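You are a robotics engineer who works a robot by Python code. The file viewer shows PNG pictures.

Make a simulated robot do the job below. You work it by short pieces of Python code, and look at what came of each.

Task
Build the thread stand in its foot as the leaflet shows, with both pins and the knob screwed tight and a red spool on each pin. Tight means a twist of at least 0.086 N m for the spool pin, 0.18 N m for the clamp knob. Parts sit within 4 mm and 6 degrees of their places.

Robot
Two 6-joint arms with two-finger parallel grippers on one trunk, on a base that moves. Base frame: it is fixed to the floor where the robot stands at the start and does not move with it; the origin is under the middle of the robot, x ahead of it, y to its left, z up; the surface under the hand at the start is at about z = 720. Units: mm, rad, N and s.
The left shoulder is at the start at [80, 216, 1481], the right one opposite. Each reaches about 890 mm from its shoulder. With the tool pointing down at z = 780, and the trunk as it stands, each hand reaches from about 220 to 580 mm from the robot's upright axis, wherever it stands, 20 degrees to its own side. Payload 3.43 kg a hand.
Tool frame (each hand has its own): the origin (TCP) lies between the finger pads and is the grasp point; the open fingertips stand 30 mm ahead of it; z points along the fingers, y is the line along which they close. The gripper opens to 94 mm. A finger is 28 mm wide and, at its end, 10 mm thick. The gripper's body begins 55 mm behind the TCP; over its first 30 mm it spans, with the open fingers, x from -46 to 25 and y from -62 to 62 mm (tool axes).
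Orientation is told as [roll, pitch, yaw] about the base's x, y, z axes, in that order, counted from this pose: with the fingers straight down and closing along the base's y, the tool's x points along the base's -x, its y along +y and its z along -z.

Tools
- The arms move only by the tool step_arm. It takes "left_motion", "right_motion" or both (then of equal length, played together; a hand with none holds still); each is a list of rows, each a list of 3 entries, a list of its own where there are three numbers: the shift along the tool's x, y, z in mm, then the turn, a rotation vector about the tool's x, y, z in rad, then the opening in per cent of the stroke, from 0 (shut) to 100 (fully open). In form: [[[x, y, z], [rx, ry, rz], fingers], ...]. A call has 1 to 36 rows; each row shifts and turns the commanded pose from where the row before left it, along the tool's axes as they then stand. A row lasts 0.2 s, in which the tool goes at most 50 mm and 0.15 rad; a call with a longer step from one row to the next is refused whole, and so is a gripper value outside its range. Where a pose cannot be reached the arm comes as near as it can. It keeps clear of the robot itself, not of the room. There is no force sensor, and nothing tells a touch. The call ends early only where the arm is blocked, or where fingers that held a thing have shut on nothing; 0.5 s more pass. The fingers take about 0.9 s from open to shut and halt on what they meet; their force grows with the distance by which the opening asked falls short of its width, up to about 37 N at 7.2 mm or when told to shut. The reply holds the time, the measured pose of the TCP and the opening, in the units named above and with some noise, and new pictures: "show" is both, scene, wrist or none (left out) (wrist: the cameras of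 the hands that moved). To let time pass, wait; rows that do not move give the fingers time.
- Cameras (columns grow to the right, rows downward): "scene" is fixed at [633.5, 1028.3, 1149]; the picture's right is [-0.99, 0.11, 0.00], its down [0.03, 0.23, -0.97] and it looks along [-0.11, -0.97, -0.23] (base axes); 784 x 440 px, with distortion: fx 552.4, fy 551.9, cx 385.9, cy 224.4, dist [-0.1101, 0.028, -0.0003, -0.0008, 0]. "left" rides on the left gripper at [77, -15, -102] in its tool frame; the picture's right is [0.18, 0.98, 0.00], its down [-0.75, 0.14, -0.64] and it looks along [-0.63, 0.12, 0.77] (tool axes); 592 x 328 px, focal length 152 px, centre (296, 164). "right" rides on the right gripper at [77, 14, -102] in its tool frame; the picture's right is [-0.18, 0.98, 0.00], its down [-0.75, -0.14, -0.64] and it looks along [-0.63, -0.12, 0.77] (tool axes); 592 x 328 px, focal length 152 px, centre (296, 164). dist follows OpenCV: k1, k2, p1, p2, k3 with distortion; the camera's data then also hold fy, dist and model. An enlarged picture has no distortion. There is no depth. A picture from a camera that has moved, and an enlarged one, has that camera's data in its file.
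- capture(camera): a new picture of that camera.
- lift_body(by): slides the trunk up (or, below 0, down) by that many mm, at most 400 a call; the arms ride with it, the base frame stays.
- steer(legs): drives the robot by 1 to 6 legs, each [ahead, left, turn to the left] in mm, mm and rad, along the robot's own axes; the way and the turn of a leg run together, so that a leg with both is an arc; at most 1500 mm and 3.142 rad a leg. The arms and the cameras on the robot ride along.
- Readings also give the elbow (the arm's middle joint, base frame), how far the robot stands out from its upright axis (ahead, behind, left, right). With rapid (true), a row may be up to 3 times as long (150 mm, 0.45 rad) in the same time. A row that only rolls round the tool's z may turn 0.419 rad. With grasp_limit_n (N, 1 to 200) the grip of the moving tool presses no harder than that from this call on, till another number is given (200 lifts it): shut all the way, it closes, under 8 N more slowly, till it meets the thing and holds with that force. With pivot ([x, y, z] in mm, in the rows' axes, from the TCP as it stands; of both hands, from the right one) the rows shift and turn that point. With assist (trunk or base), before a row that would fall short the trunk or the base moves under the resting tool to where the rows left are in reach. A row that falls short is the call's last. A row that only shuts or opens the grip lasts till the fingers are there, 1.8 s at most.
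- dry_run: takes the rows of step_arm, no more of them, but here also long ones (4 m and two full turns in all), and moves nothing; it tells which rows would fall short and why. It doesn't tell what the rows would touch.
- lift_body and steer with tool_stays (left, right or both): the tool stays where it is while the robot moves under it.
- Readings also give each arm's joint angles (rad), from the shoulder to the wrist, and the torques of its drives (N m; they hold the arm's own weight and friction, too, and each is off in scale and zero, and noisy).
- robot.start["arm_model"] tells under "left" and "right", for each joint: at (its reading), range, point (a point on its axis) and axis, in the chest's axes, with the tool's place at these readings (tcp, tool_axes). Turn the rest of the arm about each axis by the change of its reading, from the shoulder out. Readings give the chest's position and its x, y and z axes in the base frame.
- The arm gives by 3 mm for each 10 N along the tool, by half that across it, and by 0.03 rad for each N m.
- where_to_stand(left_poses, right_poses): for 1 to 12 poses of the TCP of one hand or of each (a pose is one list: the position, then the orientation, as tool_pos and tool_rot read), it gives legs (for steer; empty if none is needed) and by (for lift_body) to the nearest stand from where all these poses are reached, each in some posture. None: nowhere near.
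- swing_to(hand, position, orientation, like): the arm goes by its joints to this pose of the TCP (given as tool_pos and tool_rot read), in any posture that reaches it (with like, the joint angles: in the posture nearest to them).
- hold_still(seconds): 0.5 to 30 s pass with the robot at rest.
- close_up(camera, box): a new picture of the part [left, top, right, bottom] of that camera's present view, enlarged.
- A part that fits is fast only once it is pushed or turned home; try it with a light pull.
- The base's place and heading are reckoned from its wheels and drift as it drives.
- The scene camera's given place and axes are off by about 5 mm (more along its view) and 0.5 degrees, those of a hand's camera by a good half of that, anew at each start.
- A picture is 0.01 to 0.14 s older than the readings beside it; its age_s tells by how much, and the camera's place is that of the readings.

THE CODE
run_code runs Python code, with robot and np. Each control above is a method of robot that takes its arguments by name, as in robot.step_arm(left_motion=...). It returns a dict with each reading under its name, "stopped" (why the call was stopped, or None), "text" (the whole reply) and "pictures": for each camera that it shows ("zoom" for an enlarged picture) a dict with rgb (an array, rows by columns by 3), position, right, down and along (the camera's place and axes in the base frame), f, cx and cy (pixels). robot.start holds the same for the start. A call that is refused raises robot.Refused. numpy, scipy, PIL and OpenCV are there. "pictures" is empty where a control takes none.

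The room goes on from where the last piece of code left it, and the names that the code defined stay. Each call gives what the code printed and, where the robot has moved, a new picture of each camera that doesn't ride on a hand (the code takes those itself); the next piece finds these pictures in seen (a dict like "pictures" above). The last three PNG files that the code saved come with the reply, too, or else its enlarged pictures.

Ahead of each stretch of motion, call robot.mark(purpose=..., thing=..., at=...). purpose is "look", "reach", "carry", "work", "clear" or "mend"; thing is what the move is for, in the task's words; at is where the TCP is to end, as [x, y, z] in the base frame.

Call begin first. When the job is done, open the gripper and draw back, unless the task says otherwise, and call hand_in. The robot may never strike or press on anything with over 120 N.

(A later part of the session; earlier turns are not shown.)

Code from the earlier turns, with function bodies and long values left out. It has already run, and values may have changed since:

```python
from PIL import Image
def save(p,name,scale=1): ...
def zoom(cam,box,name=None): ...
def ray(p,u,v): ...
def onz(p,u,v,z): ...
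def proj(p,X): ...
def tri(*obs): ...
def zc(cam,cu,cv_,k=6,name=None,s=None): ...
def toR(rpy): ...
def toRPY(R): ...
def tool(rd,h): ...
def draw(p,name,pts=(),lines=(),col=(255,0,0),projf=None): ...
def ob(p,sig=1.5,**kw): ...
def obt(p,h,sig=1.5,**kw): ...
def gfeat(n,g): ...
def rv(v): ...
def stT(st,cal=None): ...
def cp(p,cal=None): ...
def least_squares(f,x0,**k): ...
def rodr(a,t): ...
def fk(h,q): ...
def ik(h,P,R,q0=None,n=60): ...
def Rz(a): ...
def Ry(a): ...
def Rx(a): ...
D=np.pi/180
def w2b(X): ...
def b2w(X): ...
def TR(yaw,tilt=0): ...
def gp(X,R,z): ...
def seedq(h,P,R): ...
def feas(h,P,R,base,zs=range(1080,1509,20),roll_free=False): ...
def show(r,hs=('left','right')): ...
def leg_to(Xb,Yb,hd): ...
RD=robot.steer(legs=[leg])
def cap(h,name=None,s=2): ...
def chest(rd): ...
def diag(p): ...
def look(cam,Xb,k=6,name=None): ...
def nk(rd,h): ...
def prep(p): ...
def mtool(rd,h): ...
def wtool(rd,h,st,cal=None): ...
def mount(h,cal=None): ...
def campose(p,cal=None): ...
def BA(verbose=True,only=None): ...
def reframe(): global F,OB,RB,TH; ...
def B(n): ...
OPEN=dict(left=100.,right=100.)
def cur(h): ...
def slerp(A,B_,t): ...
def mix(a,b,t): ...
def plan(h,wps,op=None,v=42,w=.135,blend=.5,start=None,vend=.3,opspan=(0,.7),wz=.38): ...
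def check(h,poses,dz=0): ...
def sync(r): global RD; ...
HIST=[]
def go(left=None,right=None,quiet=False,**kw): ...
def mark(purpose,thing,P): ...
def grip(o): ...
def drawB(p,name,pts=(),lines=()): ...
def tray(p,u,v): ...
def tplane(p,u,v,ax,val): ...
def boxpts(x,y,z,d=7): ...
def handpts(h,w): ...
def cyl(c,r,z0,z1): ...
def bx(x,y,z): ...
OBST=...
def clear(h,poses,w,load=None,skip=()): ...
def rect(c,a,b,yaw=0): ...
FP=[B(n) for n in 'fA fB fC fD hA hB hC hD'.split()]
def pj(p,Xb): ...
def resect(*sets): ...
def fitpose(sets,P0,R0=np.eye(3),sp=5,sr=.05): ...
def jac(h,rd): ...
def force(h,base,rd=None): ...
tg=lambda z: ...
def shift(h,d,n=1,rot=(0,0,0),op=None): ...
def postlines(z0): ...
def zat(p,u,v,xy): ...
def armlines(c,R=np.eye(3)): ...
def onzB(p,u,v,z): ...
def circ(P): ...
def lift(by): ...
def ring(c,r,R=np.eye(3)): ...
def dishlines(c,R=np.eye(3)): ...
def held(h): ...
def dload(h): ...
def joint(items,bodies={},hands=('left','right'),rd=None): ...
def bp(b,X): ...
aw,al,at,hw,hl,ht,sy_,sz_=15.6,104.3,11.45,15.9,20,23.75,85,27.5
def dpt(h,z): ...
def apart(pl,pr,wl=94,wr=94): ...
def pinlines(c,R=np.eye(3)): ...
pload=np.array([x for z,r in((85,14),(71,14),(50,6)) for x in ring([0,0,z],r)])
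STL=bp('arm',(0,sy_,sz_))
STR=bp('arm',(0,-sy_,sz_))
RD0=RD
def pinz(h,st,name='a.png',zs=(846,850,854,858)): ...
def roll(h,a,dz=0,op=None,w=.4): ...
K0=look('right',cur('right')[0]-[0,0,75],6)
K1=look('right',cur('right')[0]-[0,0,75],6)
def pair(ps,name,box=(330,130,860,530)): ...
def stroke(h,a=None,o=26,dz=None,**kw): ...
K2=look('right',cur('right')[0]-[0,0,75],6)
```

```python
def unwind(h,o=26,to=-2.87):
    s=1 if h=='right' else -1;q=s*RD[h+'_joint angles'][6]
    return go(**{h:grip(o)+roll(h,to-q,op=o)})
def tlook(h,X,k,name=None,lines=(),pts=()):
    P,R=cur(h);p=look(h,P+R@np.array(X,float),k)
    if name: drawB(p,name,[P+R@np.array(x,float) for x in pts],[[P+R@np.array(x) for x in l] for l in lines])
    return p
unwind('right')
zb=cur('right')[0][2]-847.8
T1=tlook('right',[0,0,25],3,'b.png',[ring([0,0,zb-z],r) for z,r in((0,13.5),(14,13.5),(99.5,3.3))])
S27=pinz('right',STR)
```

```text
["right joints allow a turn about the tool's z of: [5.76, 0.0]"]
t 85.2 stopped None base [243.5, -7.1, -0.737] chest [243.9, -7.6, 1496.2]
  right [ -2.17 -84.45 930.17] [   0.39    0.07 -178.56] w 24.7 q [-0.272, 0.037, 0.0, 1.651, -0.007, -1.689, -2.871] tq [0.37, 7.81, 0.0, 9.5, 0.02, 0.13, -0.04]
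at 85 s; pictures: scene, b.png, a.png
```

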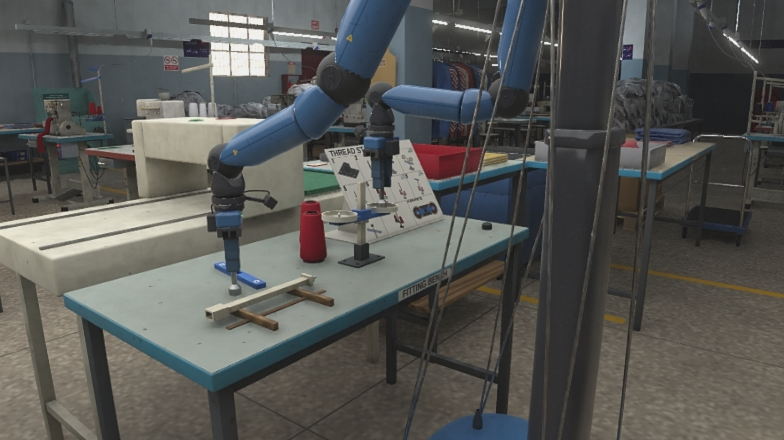

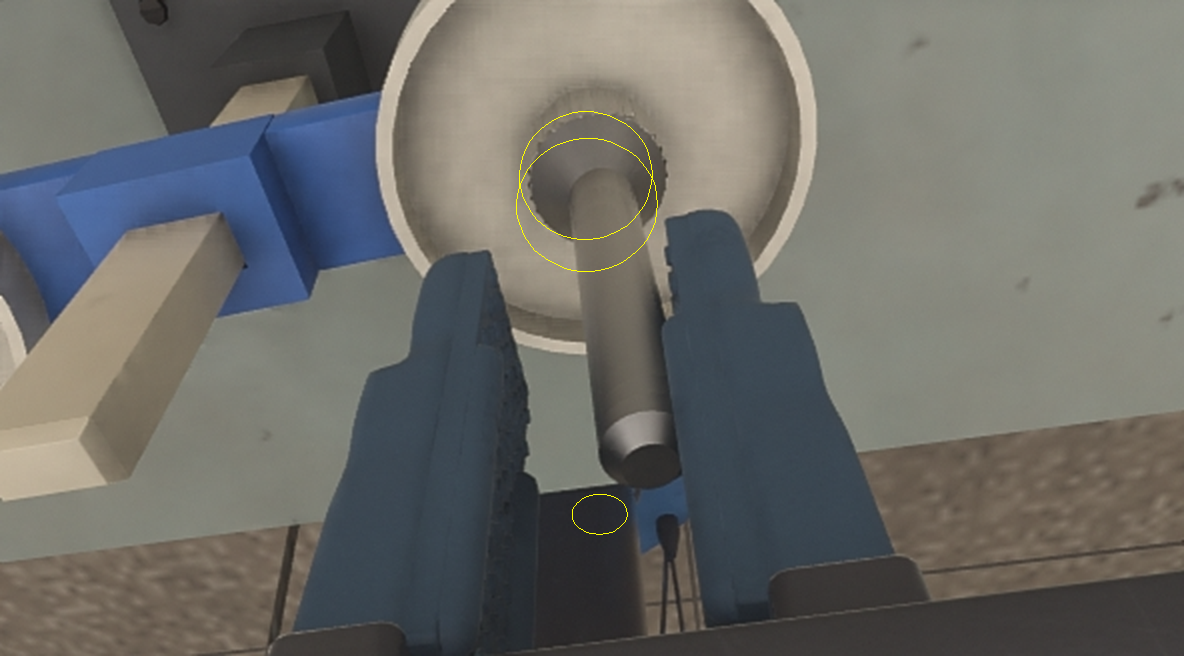

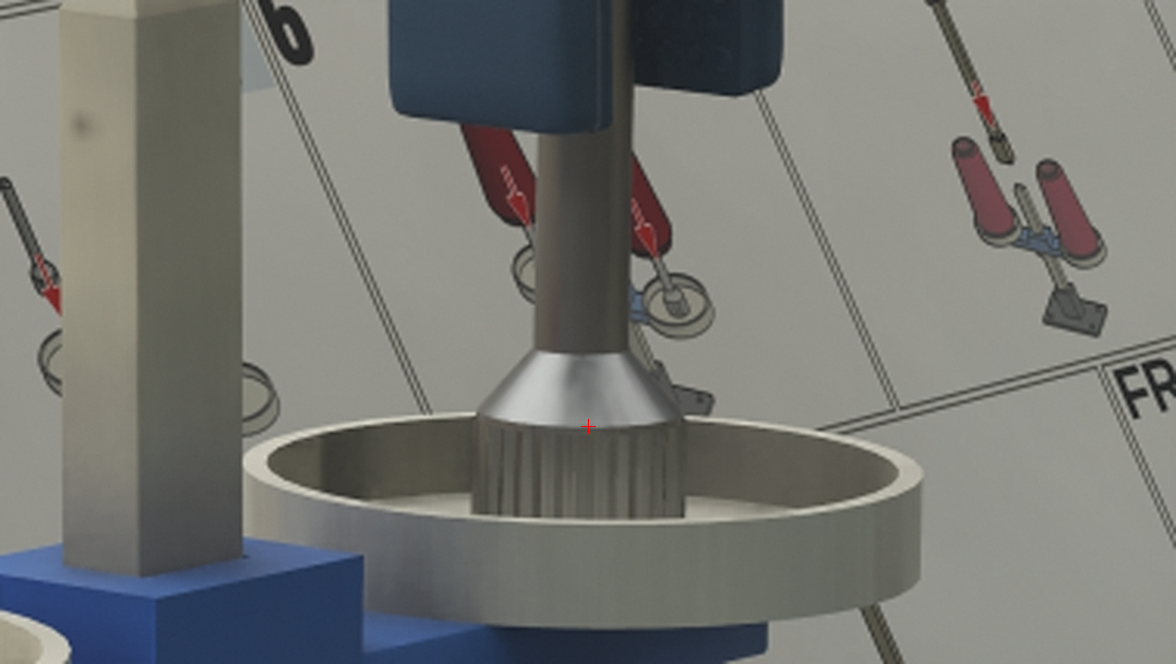

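```python
top=tplane(T1,651,465,2,-15);base=tplane(T1,596,172,2,70);print(top,base)
ex=(top[0]*.7+base[0]*.3)
def turn(h,ex,ey,home,a=5.72,dz=.9,**kw):
    P,R=cur(h);e=np.array([ex,ey,0.]);b=R.T@(np.r_[home,P[2]]-(P+R@e));b[2]=0
    rows=roll(h,a,dz,op=0);rows[0][0]=(b+rows[0][0]).round(3).tolist()
    pre=[[e.tolist(),[0,0,0],OPEN[h]]] if np.abs(e).max()>.4 else []
    return go(**{h:pre+grip(0)+rows},**kw)
turn('right',ex,1.5,[.3,-85.3]);print(force('right',RD0))
S28=pinz('right',STR);K3=tlook('right',[0,0,75],6);pair([K2,K3],'b.png')
```

```text
[  4.73   6.98 -15.  ] [ 6.06  2.83 70.  ]
Traceback (most recent call last):
  File "code67", line 9, in <module>
    turn('right',ex,1.5,[.3,-85.3]);print(force('right',RD0))
    ~~~~^^^^^^^^^^^^^^^^^^^^^^^^^^^
  File "code67", line 8, in turn
    return go(**{h:pre+grip(0)+rows},**kw)
  File "code25", line 49, in go
    r=robot.step_arm(**{h+'_motion':x[i:i+36] for h,x in m.items()},**kw);sync(r);HIST.append(r)
Refused: row 3 steps farther than a row can; nothing moved
at 85 s; pictures: scene
```

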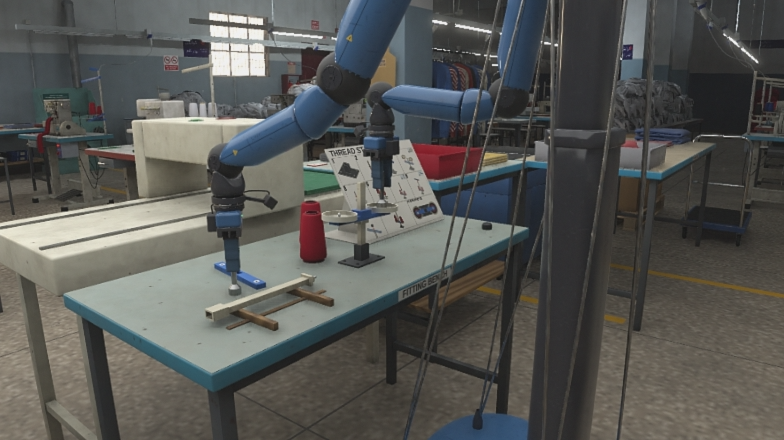

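```python
def turn(h,ex,ey,home,a=5.72,dz=.9,**kw):
    P,R=cur(h);e=np.array([ex,ey,0.]);b=R.T@(np.r_[home,P[2]]-(P+R@e)) if home is not None else np.zeros(3);b[2]=0
    rows=[[b.round(3).tolist(),[0,0,.14],0]]+roll(h,a-.14,dz,op=0,w=.41)
    pre=[[e.tolist(),[0,0,0],OPEN[h]]] if np.abs(e).max()>.4 else []
    return go(**{h:pre+grip(0)+rows},**kw)
turn('right',ex,1.5,[.3,-85.3]);print(force('right',RD0))
S28=pinz('right',STR);K3=tlook('right',[0,0,75],6);pair([K2,K3],'b.png')
```

```text
["right joints allow a turn about the tool's z of: [0.175, -5.76]"]
t 90.0 stopped None base [243.5, -7.1, -0.737] chest [243.9, -7.4, 1496.2]
  right [  1.21 -83.98 929.86] [  -0.09   -0.27 -146.62] w 10.6 q [-0.264, 0.045, 0.0, 1.639, 0.002, -1.688, 2.847] tq [0.59, 6.93, 0.05, 9.5, 0.0, -0.04, -0.09]
[ 0.56 -1.3  -1.69  0.18  0.19  0.06]
at 90 s; pictures: scene, a.png, b.png
```

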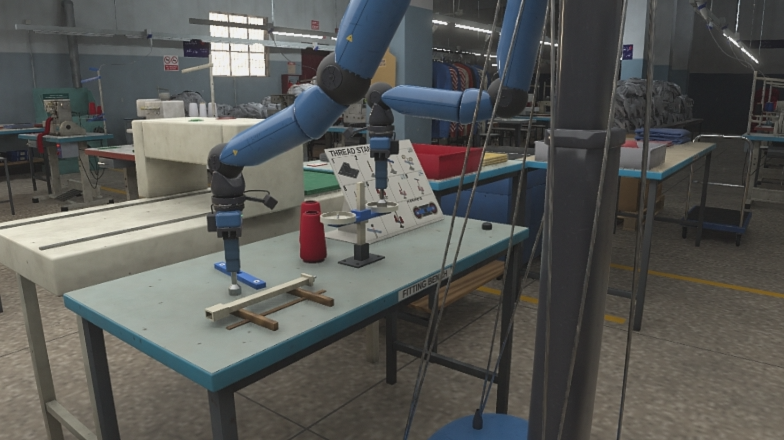

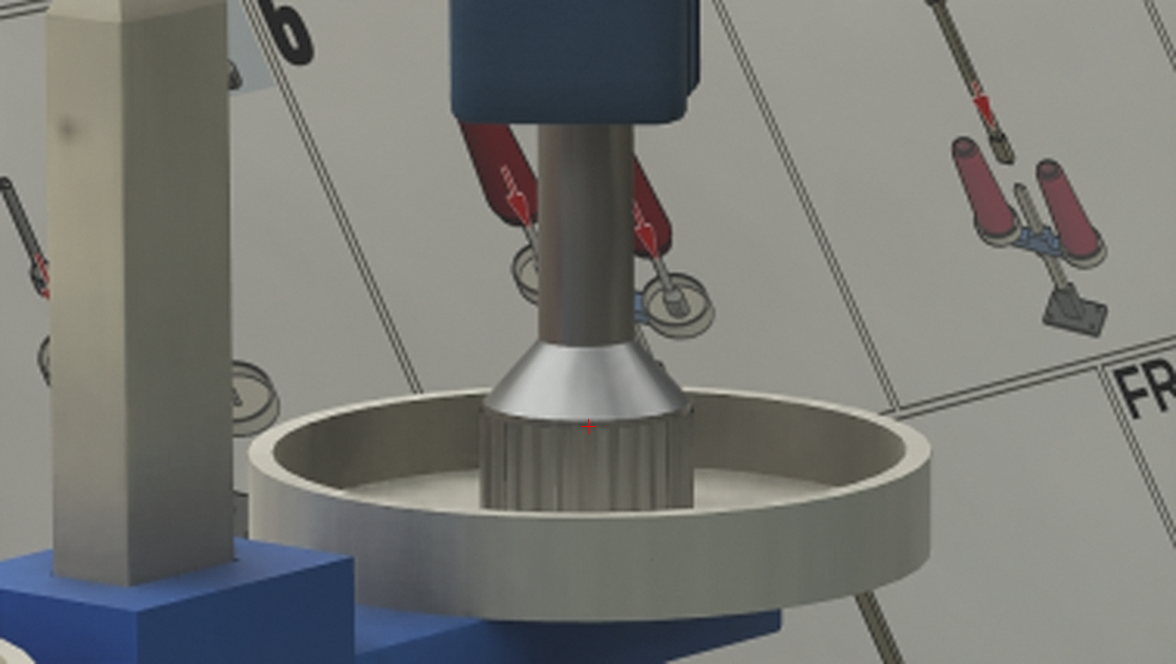

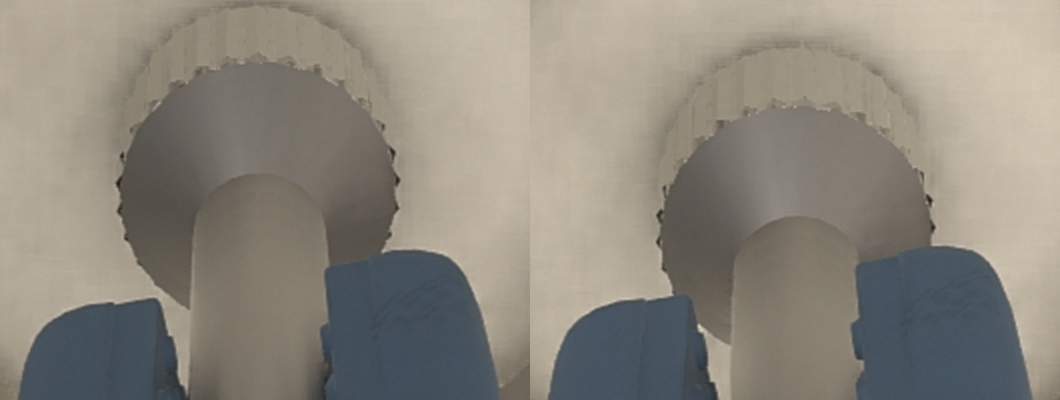

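```python
unwind('right',o=28)
zb=cur('right')[0][2]-846.8
T1=tlook('right',[0,0,25],3,'b.png',[ring([0,0,zb-z],r) for z,r in((0,13.5),(14,13.5),(99.5,3.3))])
```

```text
["right joints allow a turn about the tool's z of: [5.76, 0.0]"]
t 94.2 stopped None base [243.5, -7.1, -0.737] chest [244.0, -7.6, 1496.2]
  right [  2.02 -84.02 928.82] [   0.26    0.03 -178.77] w 25.9 q [-0.267, 0.044, 0.0, 1.639, -0.005, -1.684, -2.873] tq [0.15, 8.44, 0.16, 9.54, 0.03, 0.02, -0.1]
at 94 s; pictures: scene, b.png
```

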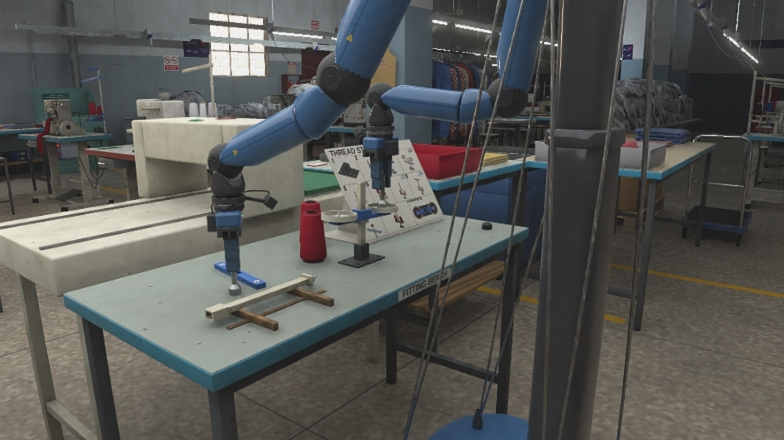

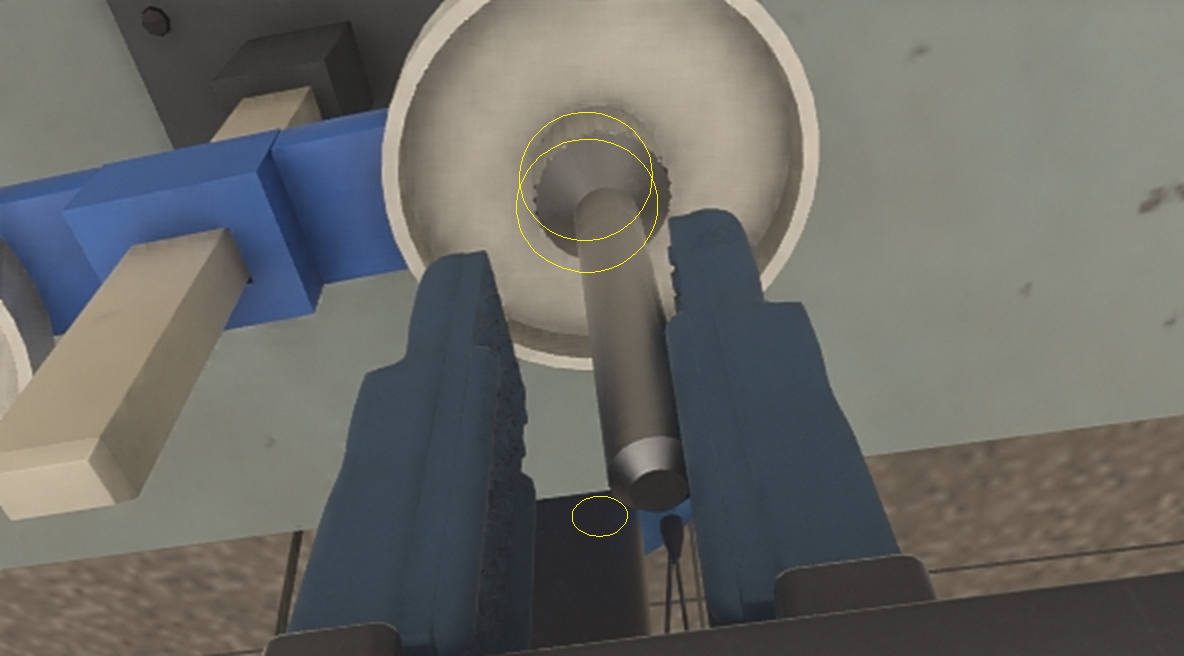

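```python
top=tplane(T1,659,490,2,-14.5);base=tplane(T1,601,192,2,70);print(top,base)
turn('right',top[0]*.7+base[0]*.3,1.5,[1.5,-85]);print(force('right',RD0))
S29=pinz('right',STR);K4=tlook('right',[0,0,75],6);pair([K3,K4],'b.png')
```

```text
[  0.19   7.39 -14.5 ] [ 1.98  3.1  70.  ]
["right joints allow a turn about the tool's z of: [0.175, -5.76]"]
t 99.1 stopped None base [243.5, -7.1, -0.737] chest [243.7, -7.3, 1496.2]
  right [ -0.29 -85.41 928.63] [  -0.01   -0.23 -146.79] w 11.2 q [-0.264, 0.042, 0.0, 1.639, -0.002, -1.682, 2.85] tq [0.19, 7.53, -0.05, 8.43, -0.31, -0.06, -0.04]
[ 3.23  0.15 -3.94 -0.35  0.64  0.01]
at 99 s; pictures: scene, a.png, b.png
```

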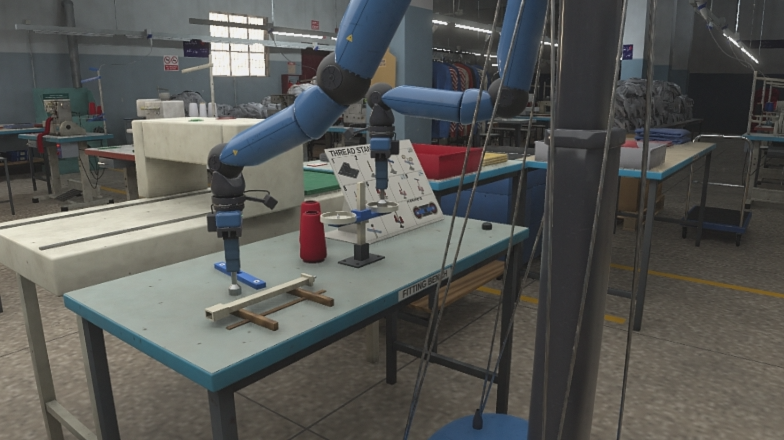

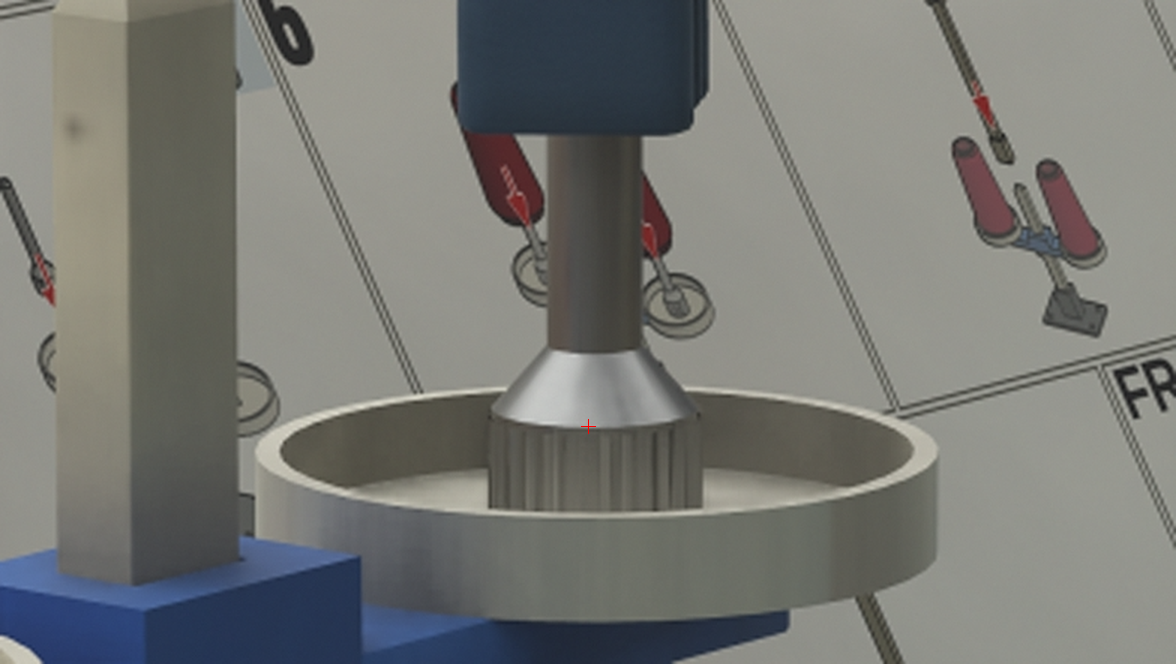

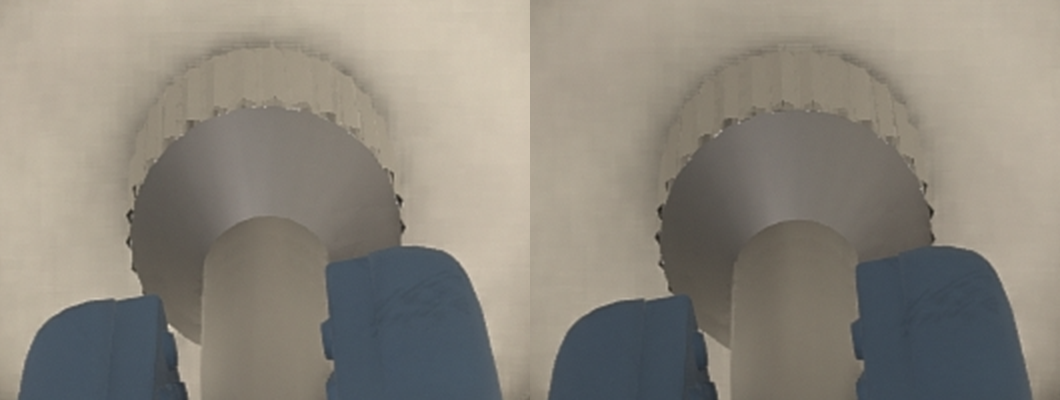

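```python
unwind('right',o=28)
def tq6(h,n=0):
    v=[RD[h+'_joint torques'][6]]
    for i in range(n): r=robot.hold_still(seconds=.5);v.append(r[h+'_joint torques'][6])
    if n: sync(r)
    return v,np.mean(v)
print('baseline',[ (np.mean([r[h+'_joint torques'][6] for r in HIST[12:]]),np.std([r[h+'_joint torques'][6] for r in HIST[12:]])) for h in('left','right')])
turn('right',0,0,None,a=1.8,dz=.2);print(force('right',RD0),tq6('right'))
S30=pinz('right',STR);K5=tlook('right',[0,0,75],6);pair([K4,K5],'b.png')
```

```text
["right joints allow a turn about the tool's z of: [5.76, 0.0]"]
t 103.3 stopped None base [243.5, -7.1, -0.737] chest [243.9, -7.6, 1496.2]
  right [  0.68 -85.81 926.51] [   0.23    0.01 -178.91] w 26.3 q [-0.264, 0.042, 0.0, 1.635, -0.003, -1.677, -2.875] tq [-0.16, 8.11, 0.1, 9.55, 0.0, 0.12, -0.09]
baseline [(np.float64(-0.10413793103448274), np.float64(0.04038754001945191)), (np.float64(-0.06586206896551726), np.float64(0.02942169518303661))]
["right joints allow a turn about the tool's z of: [4.014, -1.92]"]
t 106.0 stopped None base [243.5, -7.1, -0.737] chest [243.8, -7.5, 1496.2]
  right [  0.39 -85.16 926.9 ] [-0.06  0.15 77.72] w 11.2 q [-0.264, 0.042, 0.0, 1.635, -0.002, -1.679, -1.068] tq [0.25, 8.03, 0.17, 9.16, 0.11, 0.01, -0.07]
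[ 2.77  0.27 -2.14 -0.    0.6   0.04] ([-0.07], np.float64(-0.07))
at 106 s; pictures: scene, a.png, b.png
```

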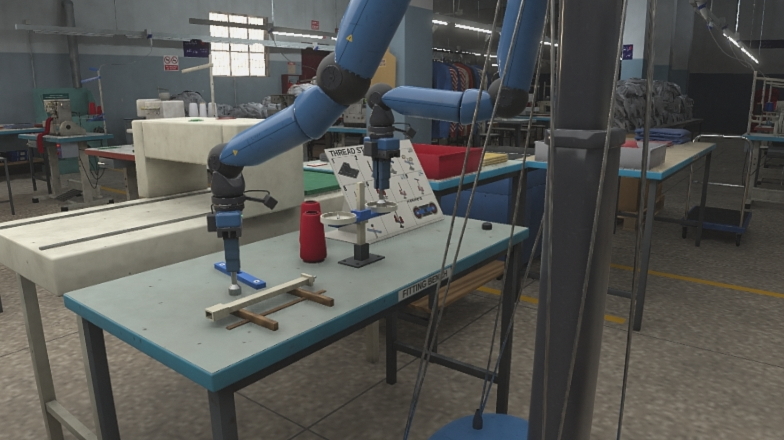

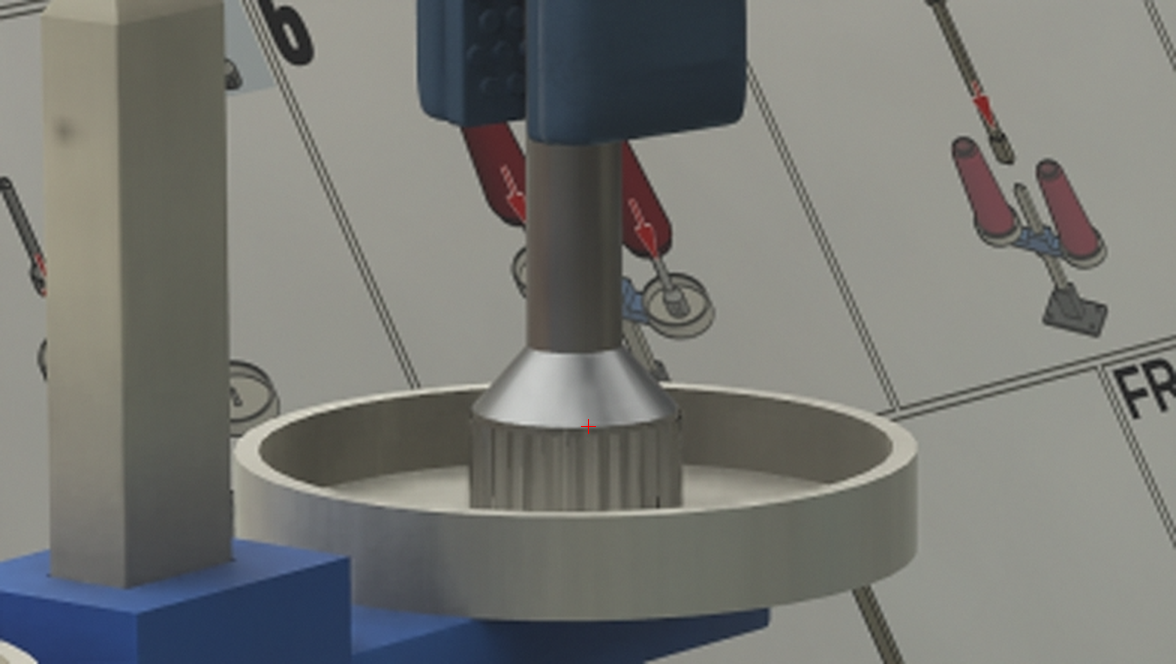

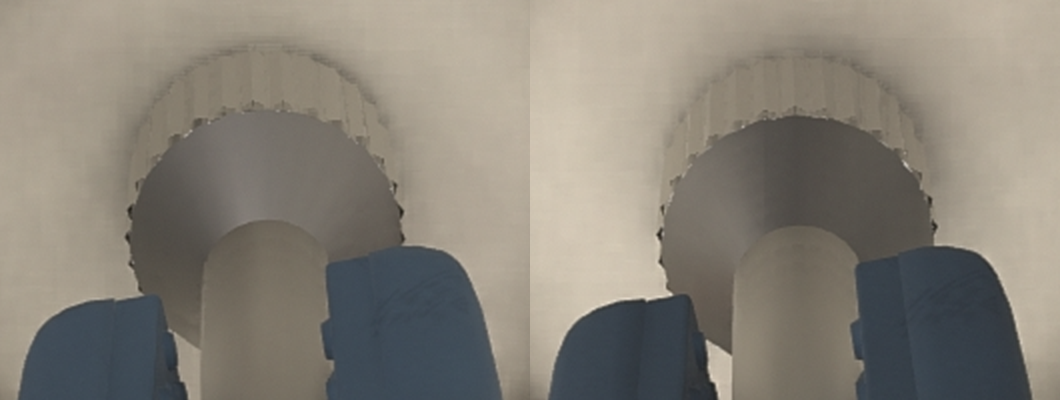

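```python
TB=dict(left=-.104,right=-.066)
def twist(h): return (RD[h+'_joint torques'][6]-TB[h])*(1 if h=='right' else -1)
for i in range(3):
    go(right=roll('right',1.3,.1),quiet=True);print(RD['right_joint angles'][6],round(twist('right'),3),force('right',RD0))
    if twist('right')>.07: break
S30=pinz('right',STR);K6=tlook('right',[0,0,75],6);pair([K5,K6],'b.png')
```

```text
["right joints allow a turn about the tool's z of: [2.793, -3.142]"]
0.222 0.066 [ 3.98 -0.81 -2.22 -0.13  0.44 -0.03]
["right joints allow a turn about the tool's z of: [1.396, -4.538]"]
1.524 0.166 [ 3.22  2.15 -1.16 -0.01  0.29 -0.13]
at 109 s; pictures: scene, a.png, b.png
```

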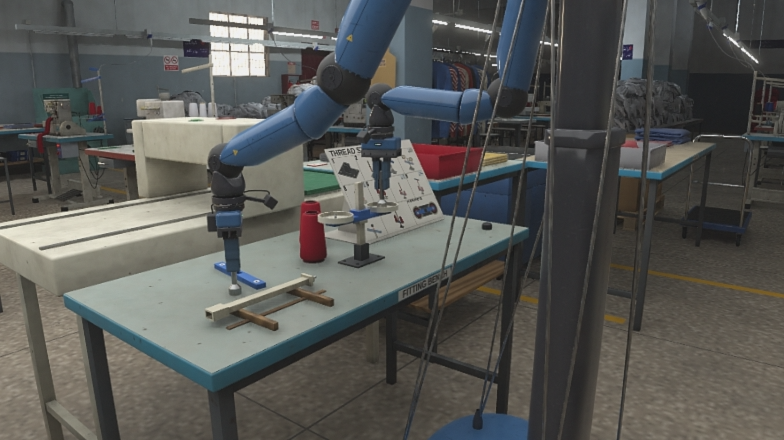

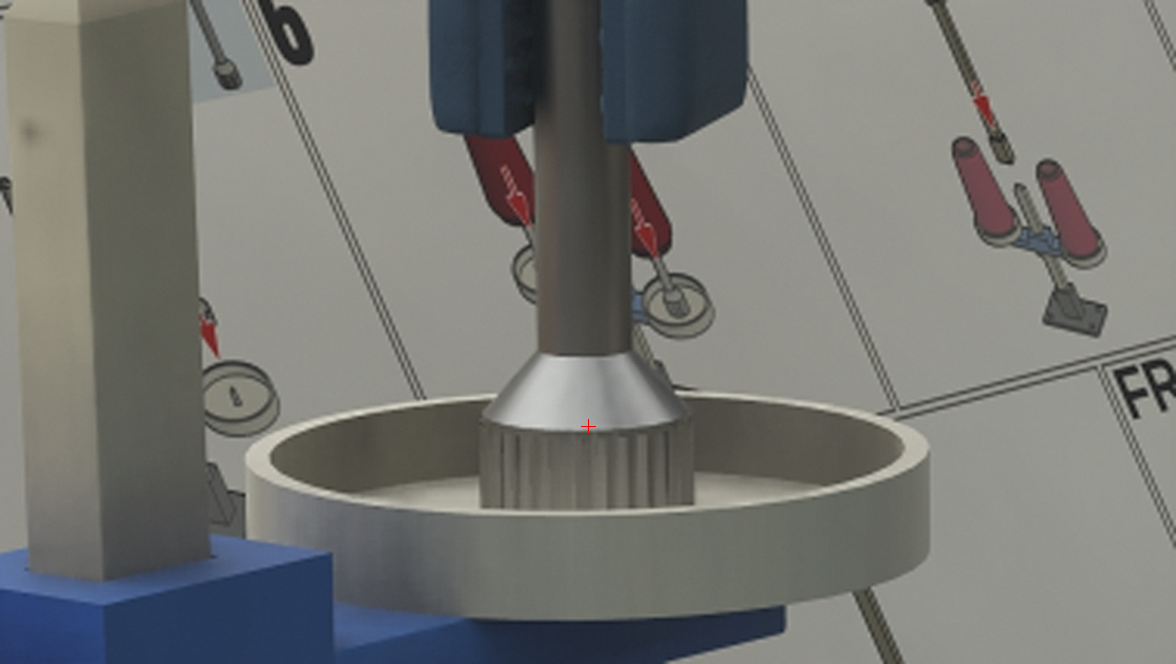

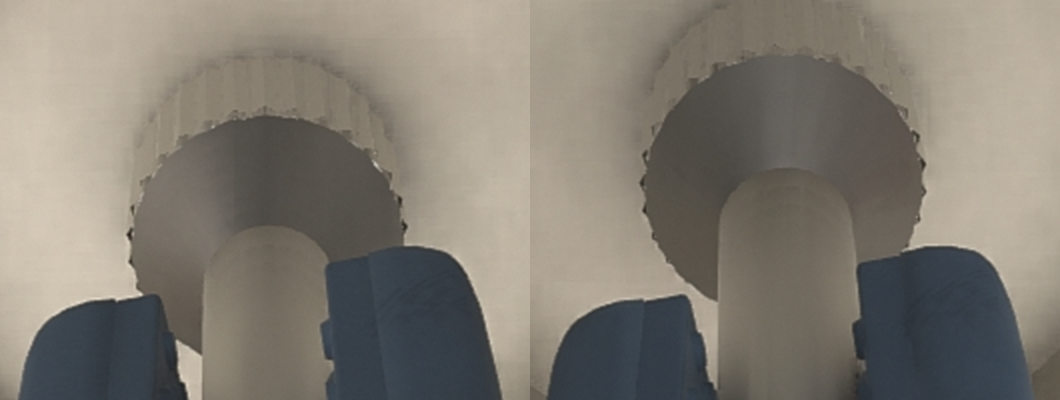

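```python
v,m=tq6('right',3);print(v,m-TB['right'])
T2=tlook('right',[0,0,25],2,'b.png')
S31=look('scene',[0,0,860],4,'a.png')
```

```text
[0.1, 0.04, 0.06, -0.03] 0.10850000000000001
at 110 s; pictures: scene, b.png, a.png
```

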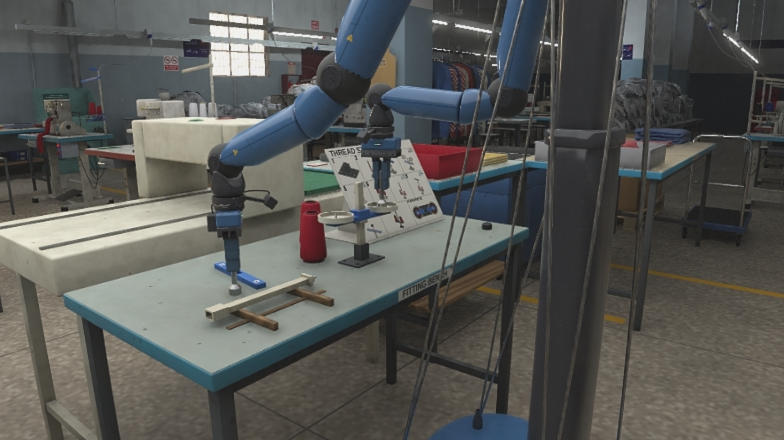

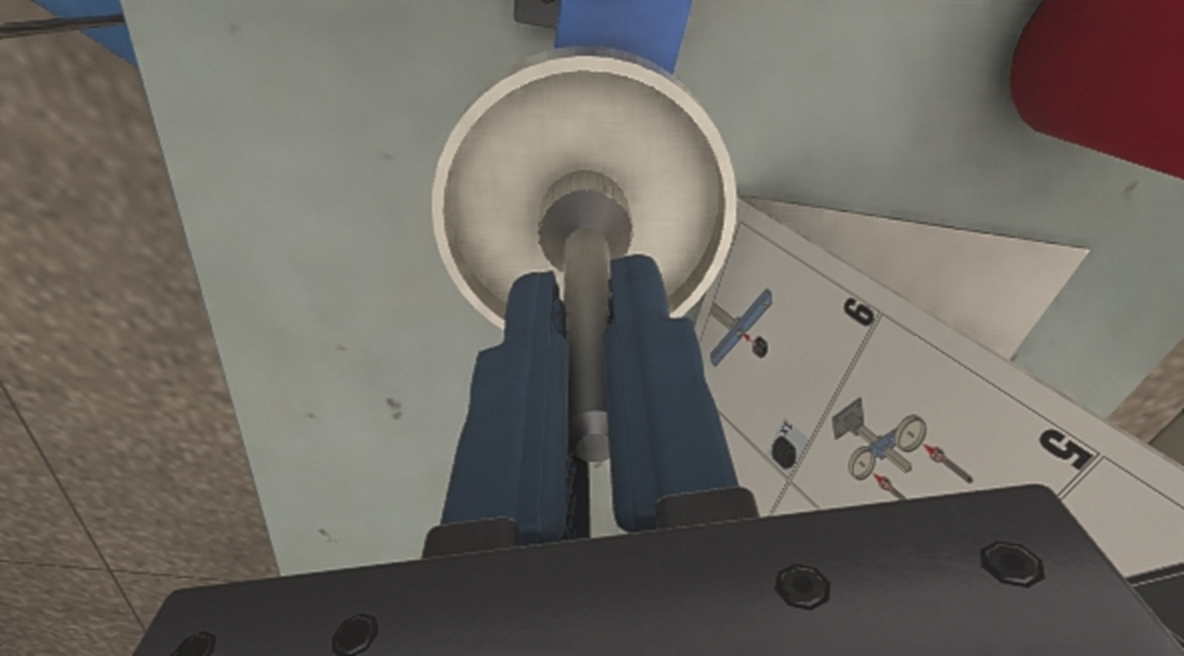

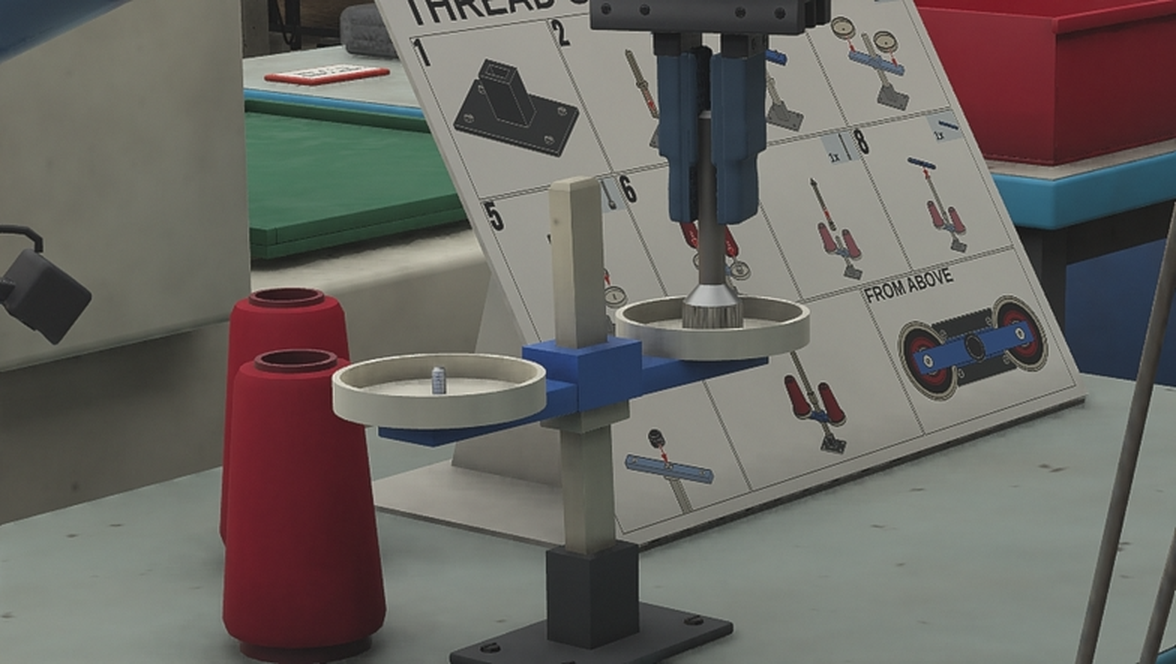

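```python
K6=tlook('right',[0,0,75],6);S30=pinz('right',STR)
go(right=[[[0,0,0],[0,0,.2],0]]*2,grasp_limit_n=28);print(twist('right'),force('right',RD0))
S32=pinz('right',STR);K7=tlook('right',[0,0,75],6);pair([K6,K7],'b.png',(330,80,860,480));pair([S30,S32],'a.png',(330,250,860,650))
```

```text
["right joints allow a turn about the tool's z of: [1.047, -4.887]"]
t 111.1 stopped None base [243.5, -7.1, -0.737] chest [243.5, -7.5, 1496.2]
  right [ -0.58 -85.59 927.48] [ -0.21  -0.48 -93.73] w 11.2 q [-0.267, 0.044, 0.0, 1.635, -0.007, -1.686, 1.927] tq [0.61, 9.14, 0.17, 11.2, 0.08, 0.49, 0.07]
0.136 [ 1.98 -0.47  1.6   0.25  0.02 -0.1 ]
at 111 s; pictures: scene, b.png, a.png
```

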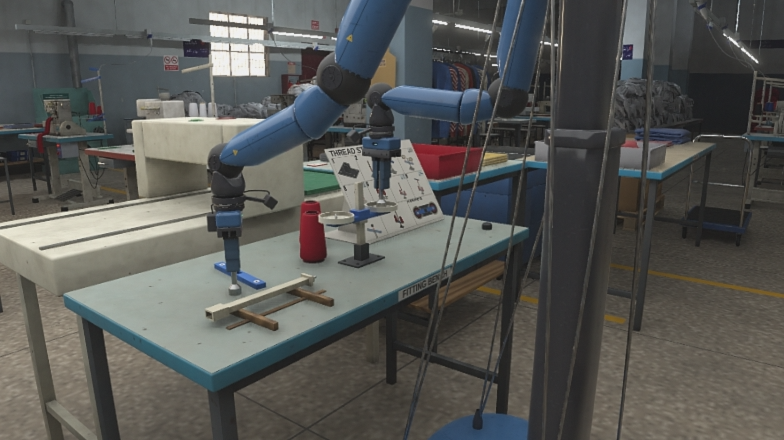

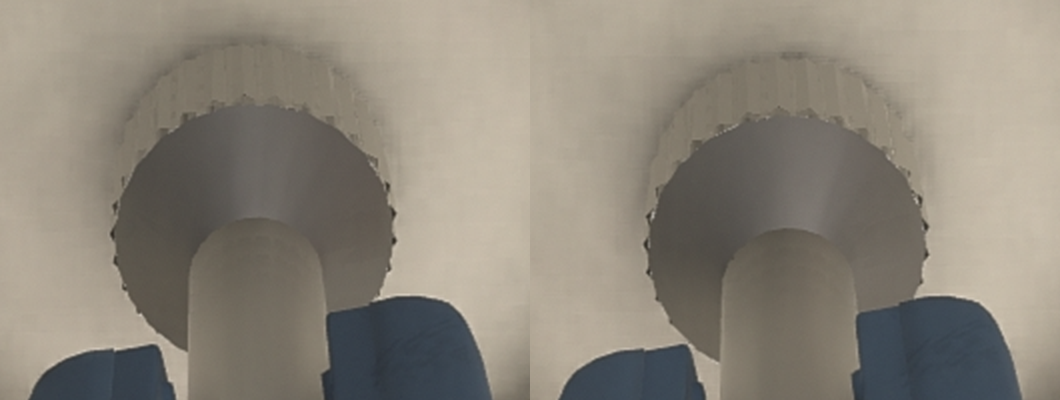

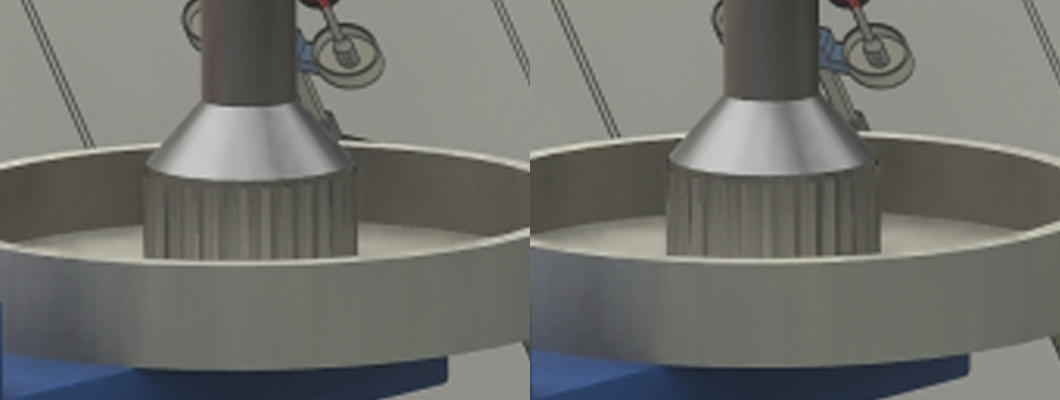

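```python
OBST['pinR']=cyl([0,-86],6,843,947)
mark('clear','spool pin',[-30,-215,965])
go(right=grip(45),quiet=True)
P,R=cur('right');Rw=TR(20,30);Pw=np.array([-20,-215,965.])
rr,pr=plan('right',[(P+[-3,-70,25],R),(Pw,Rw)],op=85,opspan=(.3,.9),blend=[(.4,.5)]);check('right',pr);clear('right',pr,45)
P,R=cur('left');Rs=TR(140);Ph=np.array([0,83,862+85+10.])
rl,pl=plan('left',[(P+[0,-10,110],TR(60)),(Ph+[0,0,35],TR(135)),(Ph,Rs)],blend=[(.7,.5),(.5,.6)]);check('left',pl);clear('left',pl,12,pload);apart(pl,pr,12,80)
mark('carry','spool pin',Ph)
go(left=rl,right=rr)
P,R=cur('left');pb=P+R@[0,0,85];print(pb)
L21=look('left',[0,50,850],1.7);drawB(L21,'a.png',FP,pinlines(pb)[:2])
S21=look('scene',[0,10,880],6.5);drawB(S21,'b.png',[STL],pinlines(pb)[:3])
R22=look('right',[0,85,865],4,'c.png')
```

```text
["right joints allow a turn about the tool's z of: [1.047, -4.887]"]
right 19 rows; margins [1.6  0.85 0.56 2.56 0.28 1.08] err 0.1 q end [ 0.27 -0.3   2.    0.3  -1.26 -0.62]
clearance {'post': (65.9, 0), 'arm': (57.2, 0), 'studR': (45.3, 0), 'dishR': (43.1, 0), 'pinR': (16.2, 0)}
left 15 rows; margins [1.44 1.26 0.74 2.86 0.19 0.15] err 0.1 q end [-0.43  0.12  1.63 -0.   -1.75  2.85]
clearance {'table': (4.9, 0), 'spA': (61.1, 14), 'upper': (68.1, 0), 'post': (51.7, 14), 'collar': (67.0, 14), 'arm': (30.0, 14), 'hub': (52.1, 14), 'studL': (16.6, 14), 'guide': (31.9, 0), 'dishL': (16.3, 14)}
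apart [268, 277, 295, 286, 269, 255, 238, 225, 217, 215, 212, 201, 194, 181, 177, 180, 183, 187, 189, 191]
["left joints allow a turn about the tool's z of: [5.76, 0.0]", "right joints allow a turn about the tool's z of: [3.491, -2.269]"]
t 116.3 stopped None base [243.5, -7.1, -0.737] chest [243.8, -7.5, 1496.2]
  left [  0.16  84.3  956.05] [ -0.34   0.02 139.95] w 11.2 q [-0.433, 0.115, 0.0, 1.639, -0.007, -1.754, 2.85] tq [-0.47, 11.03, 0.09, 7.37, -0.13, 0.01, -0.16]
  right [ -19.75 -215.16  964.56] [  0.08 -30.3   19.55] w 79.0 q [0.269, -0.305, 0.0, 2.0, 0.3, -1.257, -0.614] tq [-0.55, 3.17, 0.15, 10.09, 0.17, 0.29, -0.04]
[  0.51  84.67 871.05]
at 116 s; pictures: scene, a.png, b.png, c.png
```

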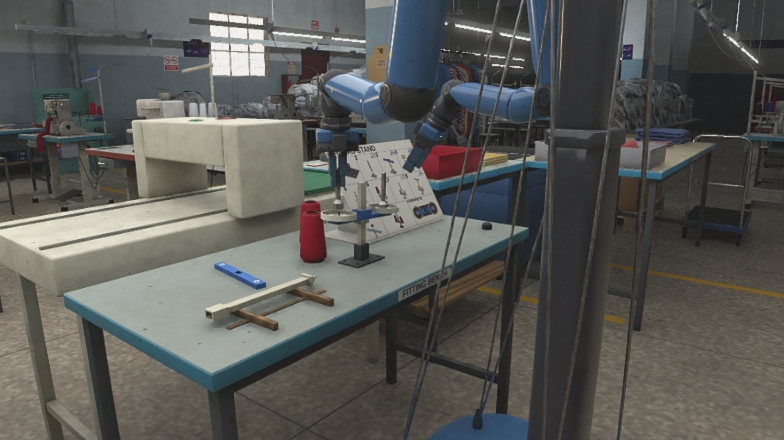

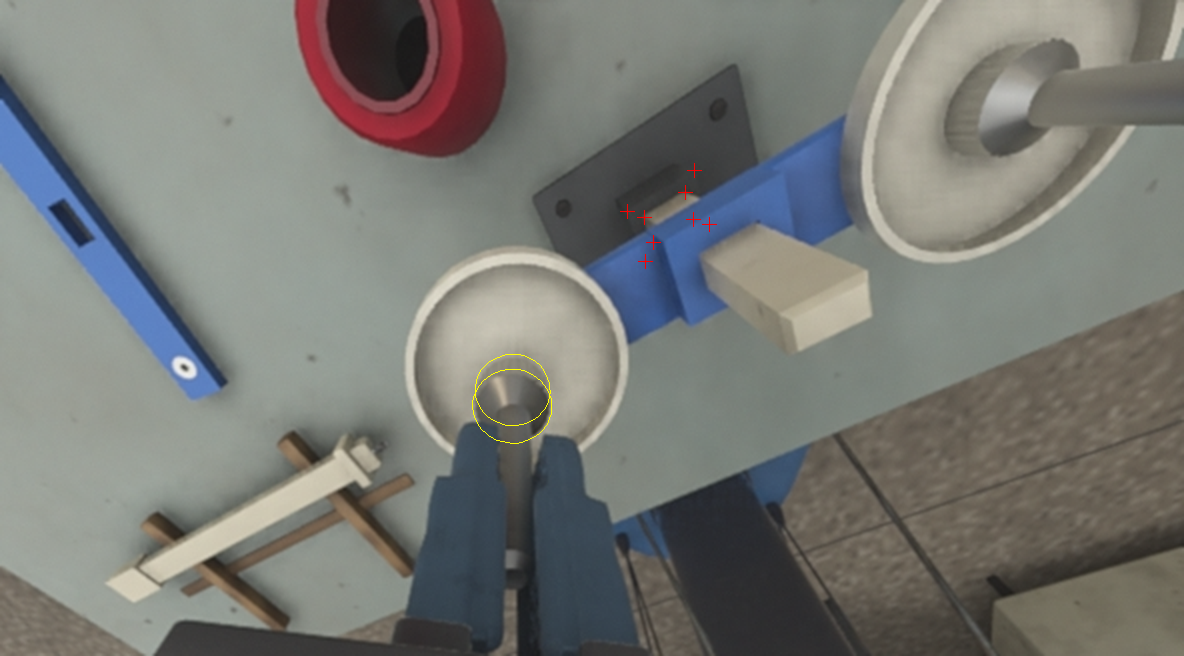

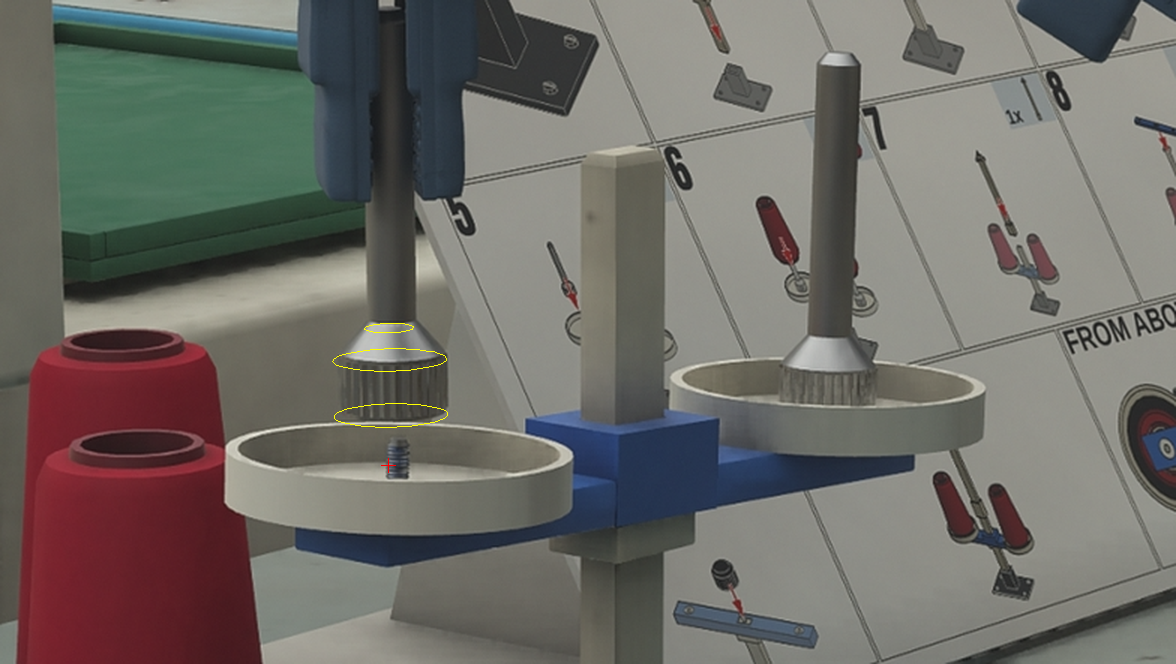

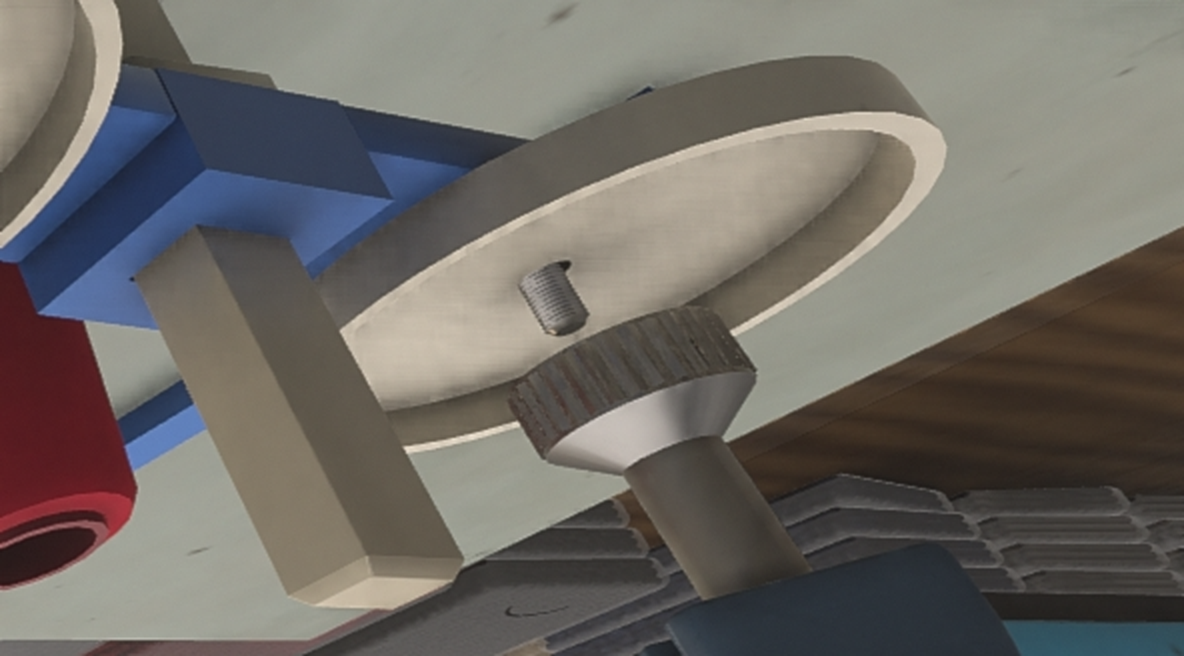

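```python
def triB(*o):
    X,e=tri(*[(cp(p),u,v) for p,u,v in o]);print(w2b(X),e);return w2b(X)
st=triB((S21,398,440),(R22,570,328));pk=triB((S21,393,357),(R22,650.5,413.5));pbb=triB((S21,394,412),(R22,611.5,351.5))
joint([(L21,None,'sC',564,209,2),(L21,None,'sD',718,110,2),(L21,None,'gE1',184,367),(L21,None,'us2',107,582),(L21,'arm',(hw,-hl,ht),785,171),(L21,'arm',(-hw,hl,ht),690,326),(L21,'arm',(hw,hl,ht),663,241),
(R22,'arm',(-hw,-hl,ht),206,168),(R22,'arm',(-hw,hl,ht),391,198),(R22,'arm',(hw,-hl,ht),41,314),(R22,'arm',(0,sy_,sz_),570,328),(R22,'left',(0,0,69),650.5,413.5,3),(R22,'left',((0,0,0),(0,0,80)),756,586),
(S21,'arm',(0,sy_,sz_),398,440),(S21,'arm',(0,-sy_,at+3+99.5),838,54),(S21,'arm',(hw,hl,ht),526,419),(S21,'arm',(-hw,hl,ht),619,436),(S21,'arm',(-hw,-hl,ht),720,421),(S21,'left',(0,0,69),393,357),(S21,'left',((0,0,0),(0,0,80)),390.5,220)],dict(arm=([0,0,831.5],np.eye(3),2,50)))
STL=bp('arm',(0,sy_,sz_));P,R=cur('left');pb=P+R@[0,0,84];print(STL,pb,toRPY(R)/D)
```

```text
[  1.12  81.72 864.24] [0.03, 0.03]
[ -0.42  84.49 885.82] [0.05, 0.05]
[ -0.51  84.47 871.71] [0.36, 0.36]
res [-0.1 -0.3  1.3 -1.  -0.   0.8 -1.4  1.2 -0.2 -0.1  0.6  0.6  0.4  0.3 -0.2  0.3  1.4  1.2 -1.2 -0.7 -0.2 -0.9 -1.4  1.1 -0.9  0.2  0.8  1.   0.7 -0.4  0.1
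 -0.6  0.  -1.  -1.2  0.  -1.3  0.2]
left [-0.78 -0.01 -0.78  2.64 -1.01 -0.41]
right [-0.29 -0.1   0.44 -0.49  0.07  1.  ]
arm [  0.14  -1.31 831.65] [ 3.32 -0.5  -0.67]
[  0.85  81.95 864.04] [ -0.14  84.34 871.28] [ -0.42  -0.12 139.93]
at 116 s; pictures: none, as the robot has not moved
```

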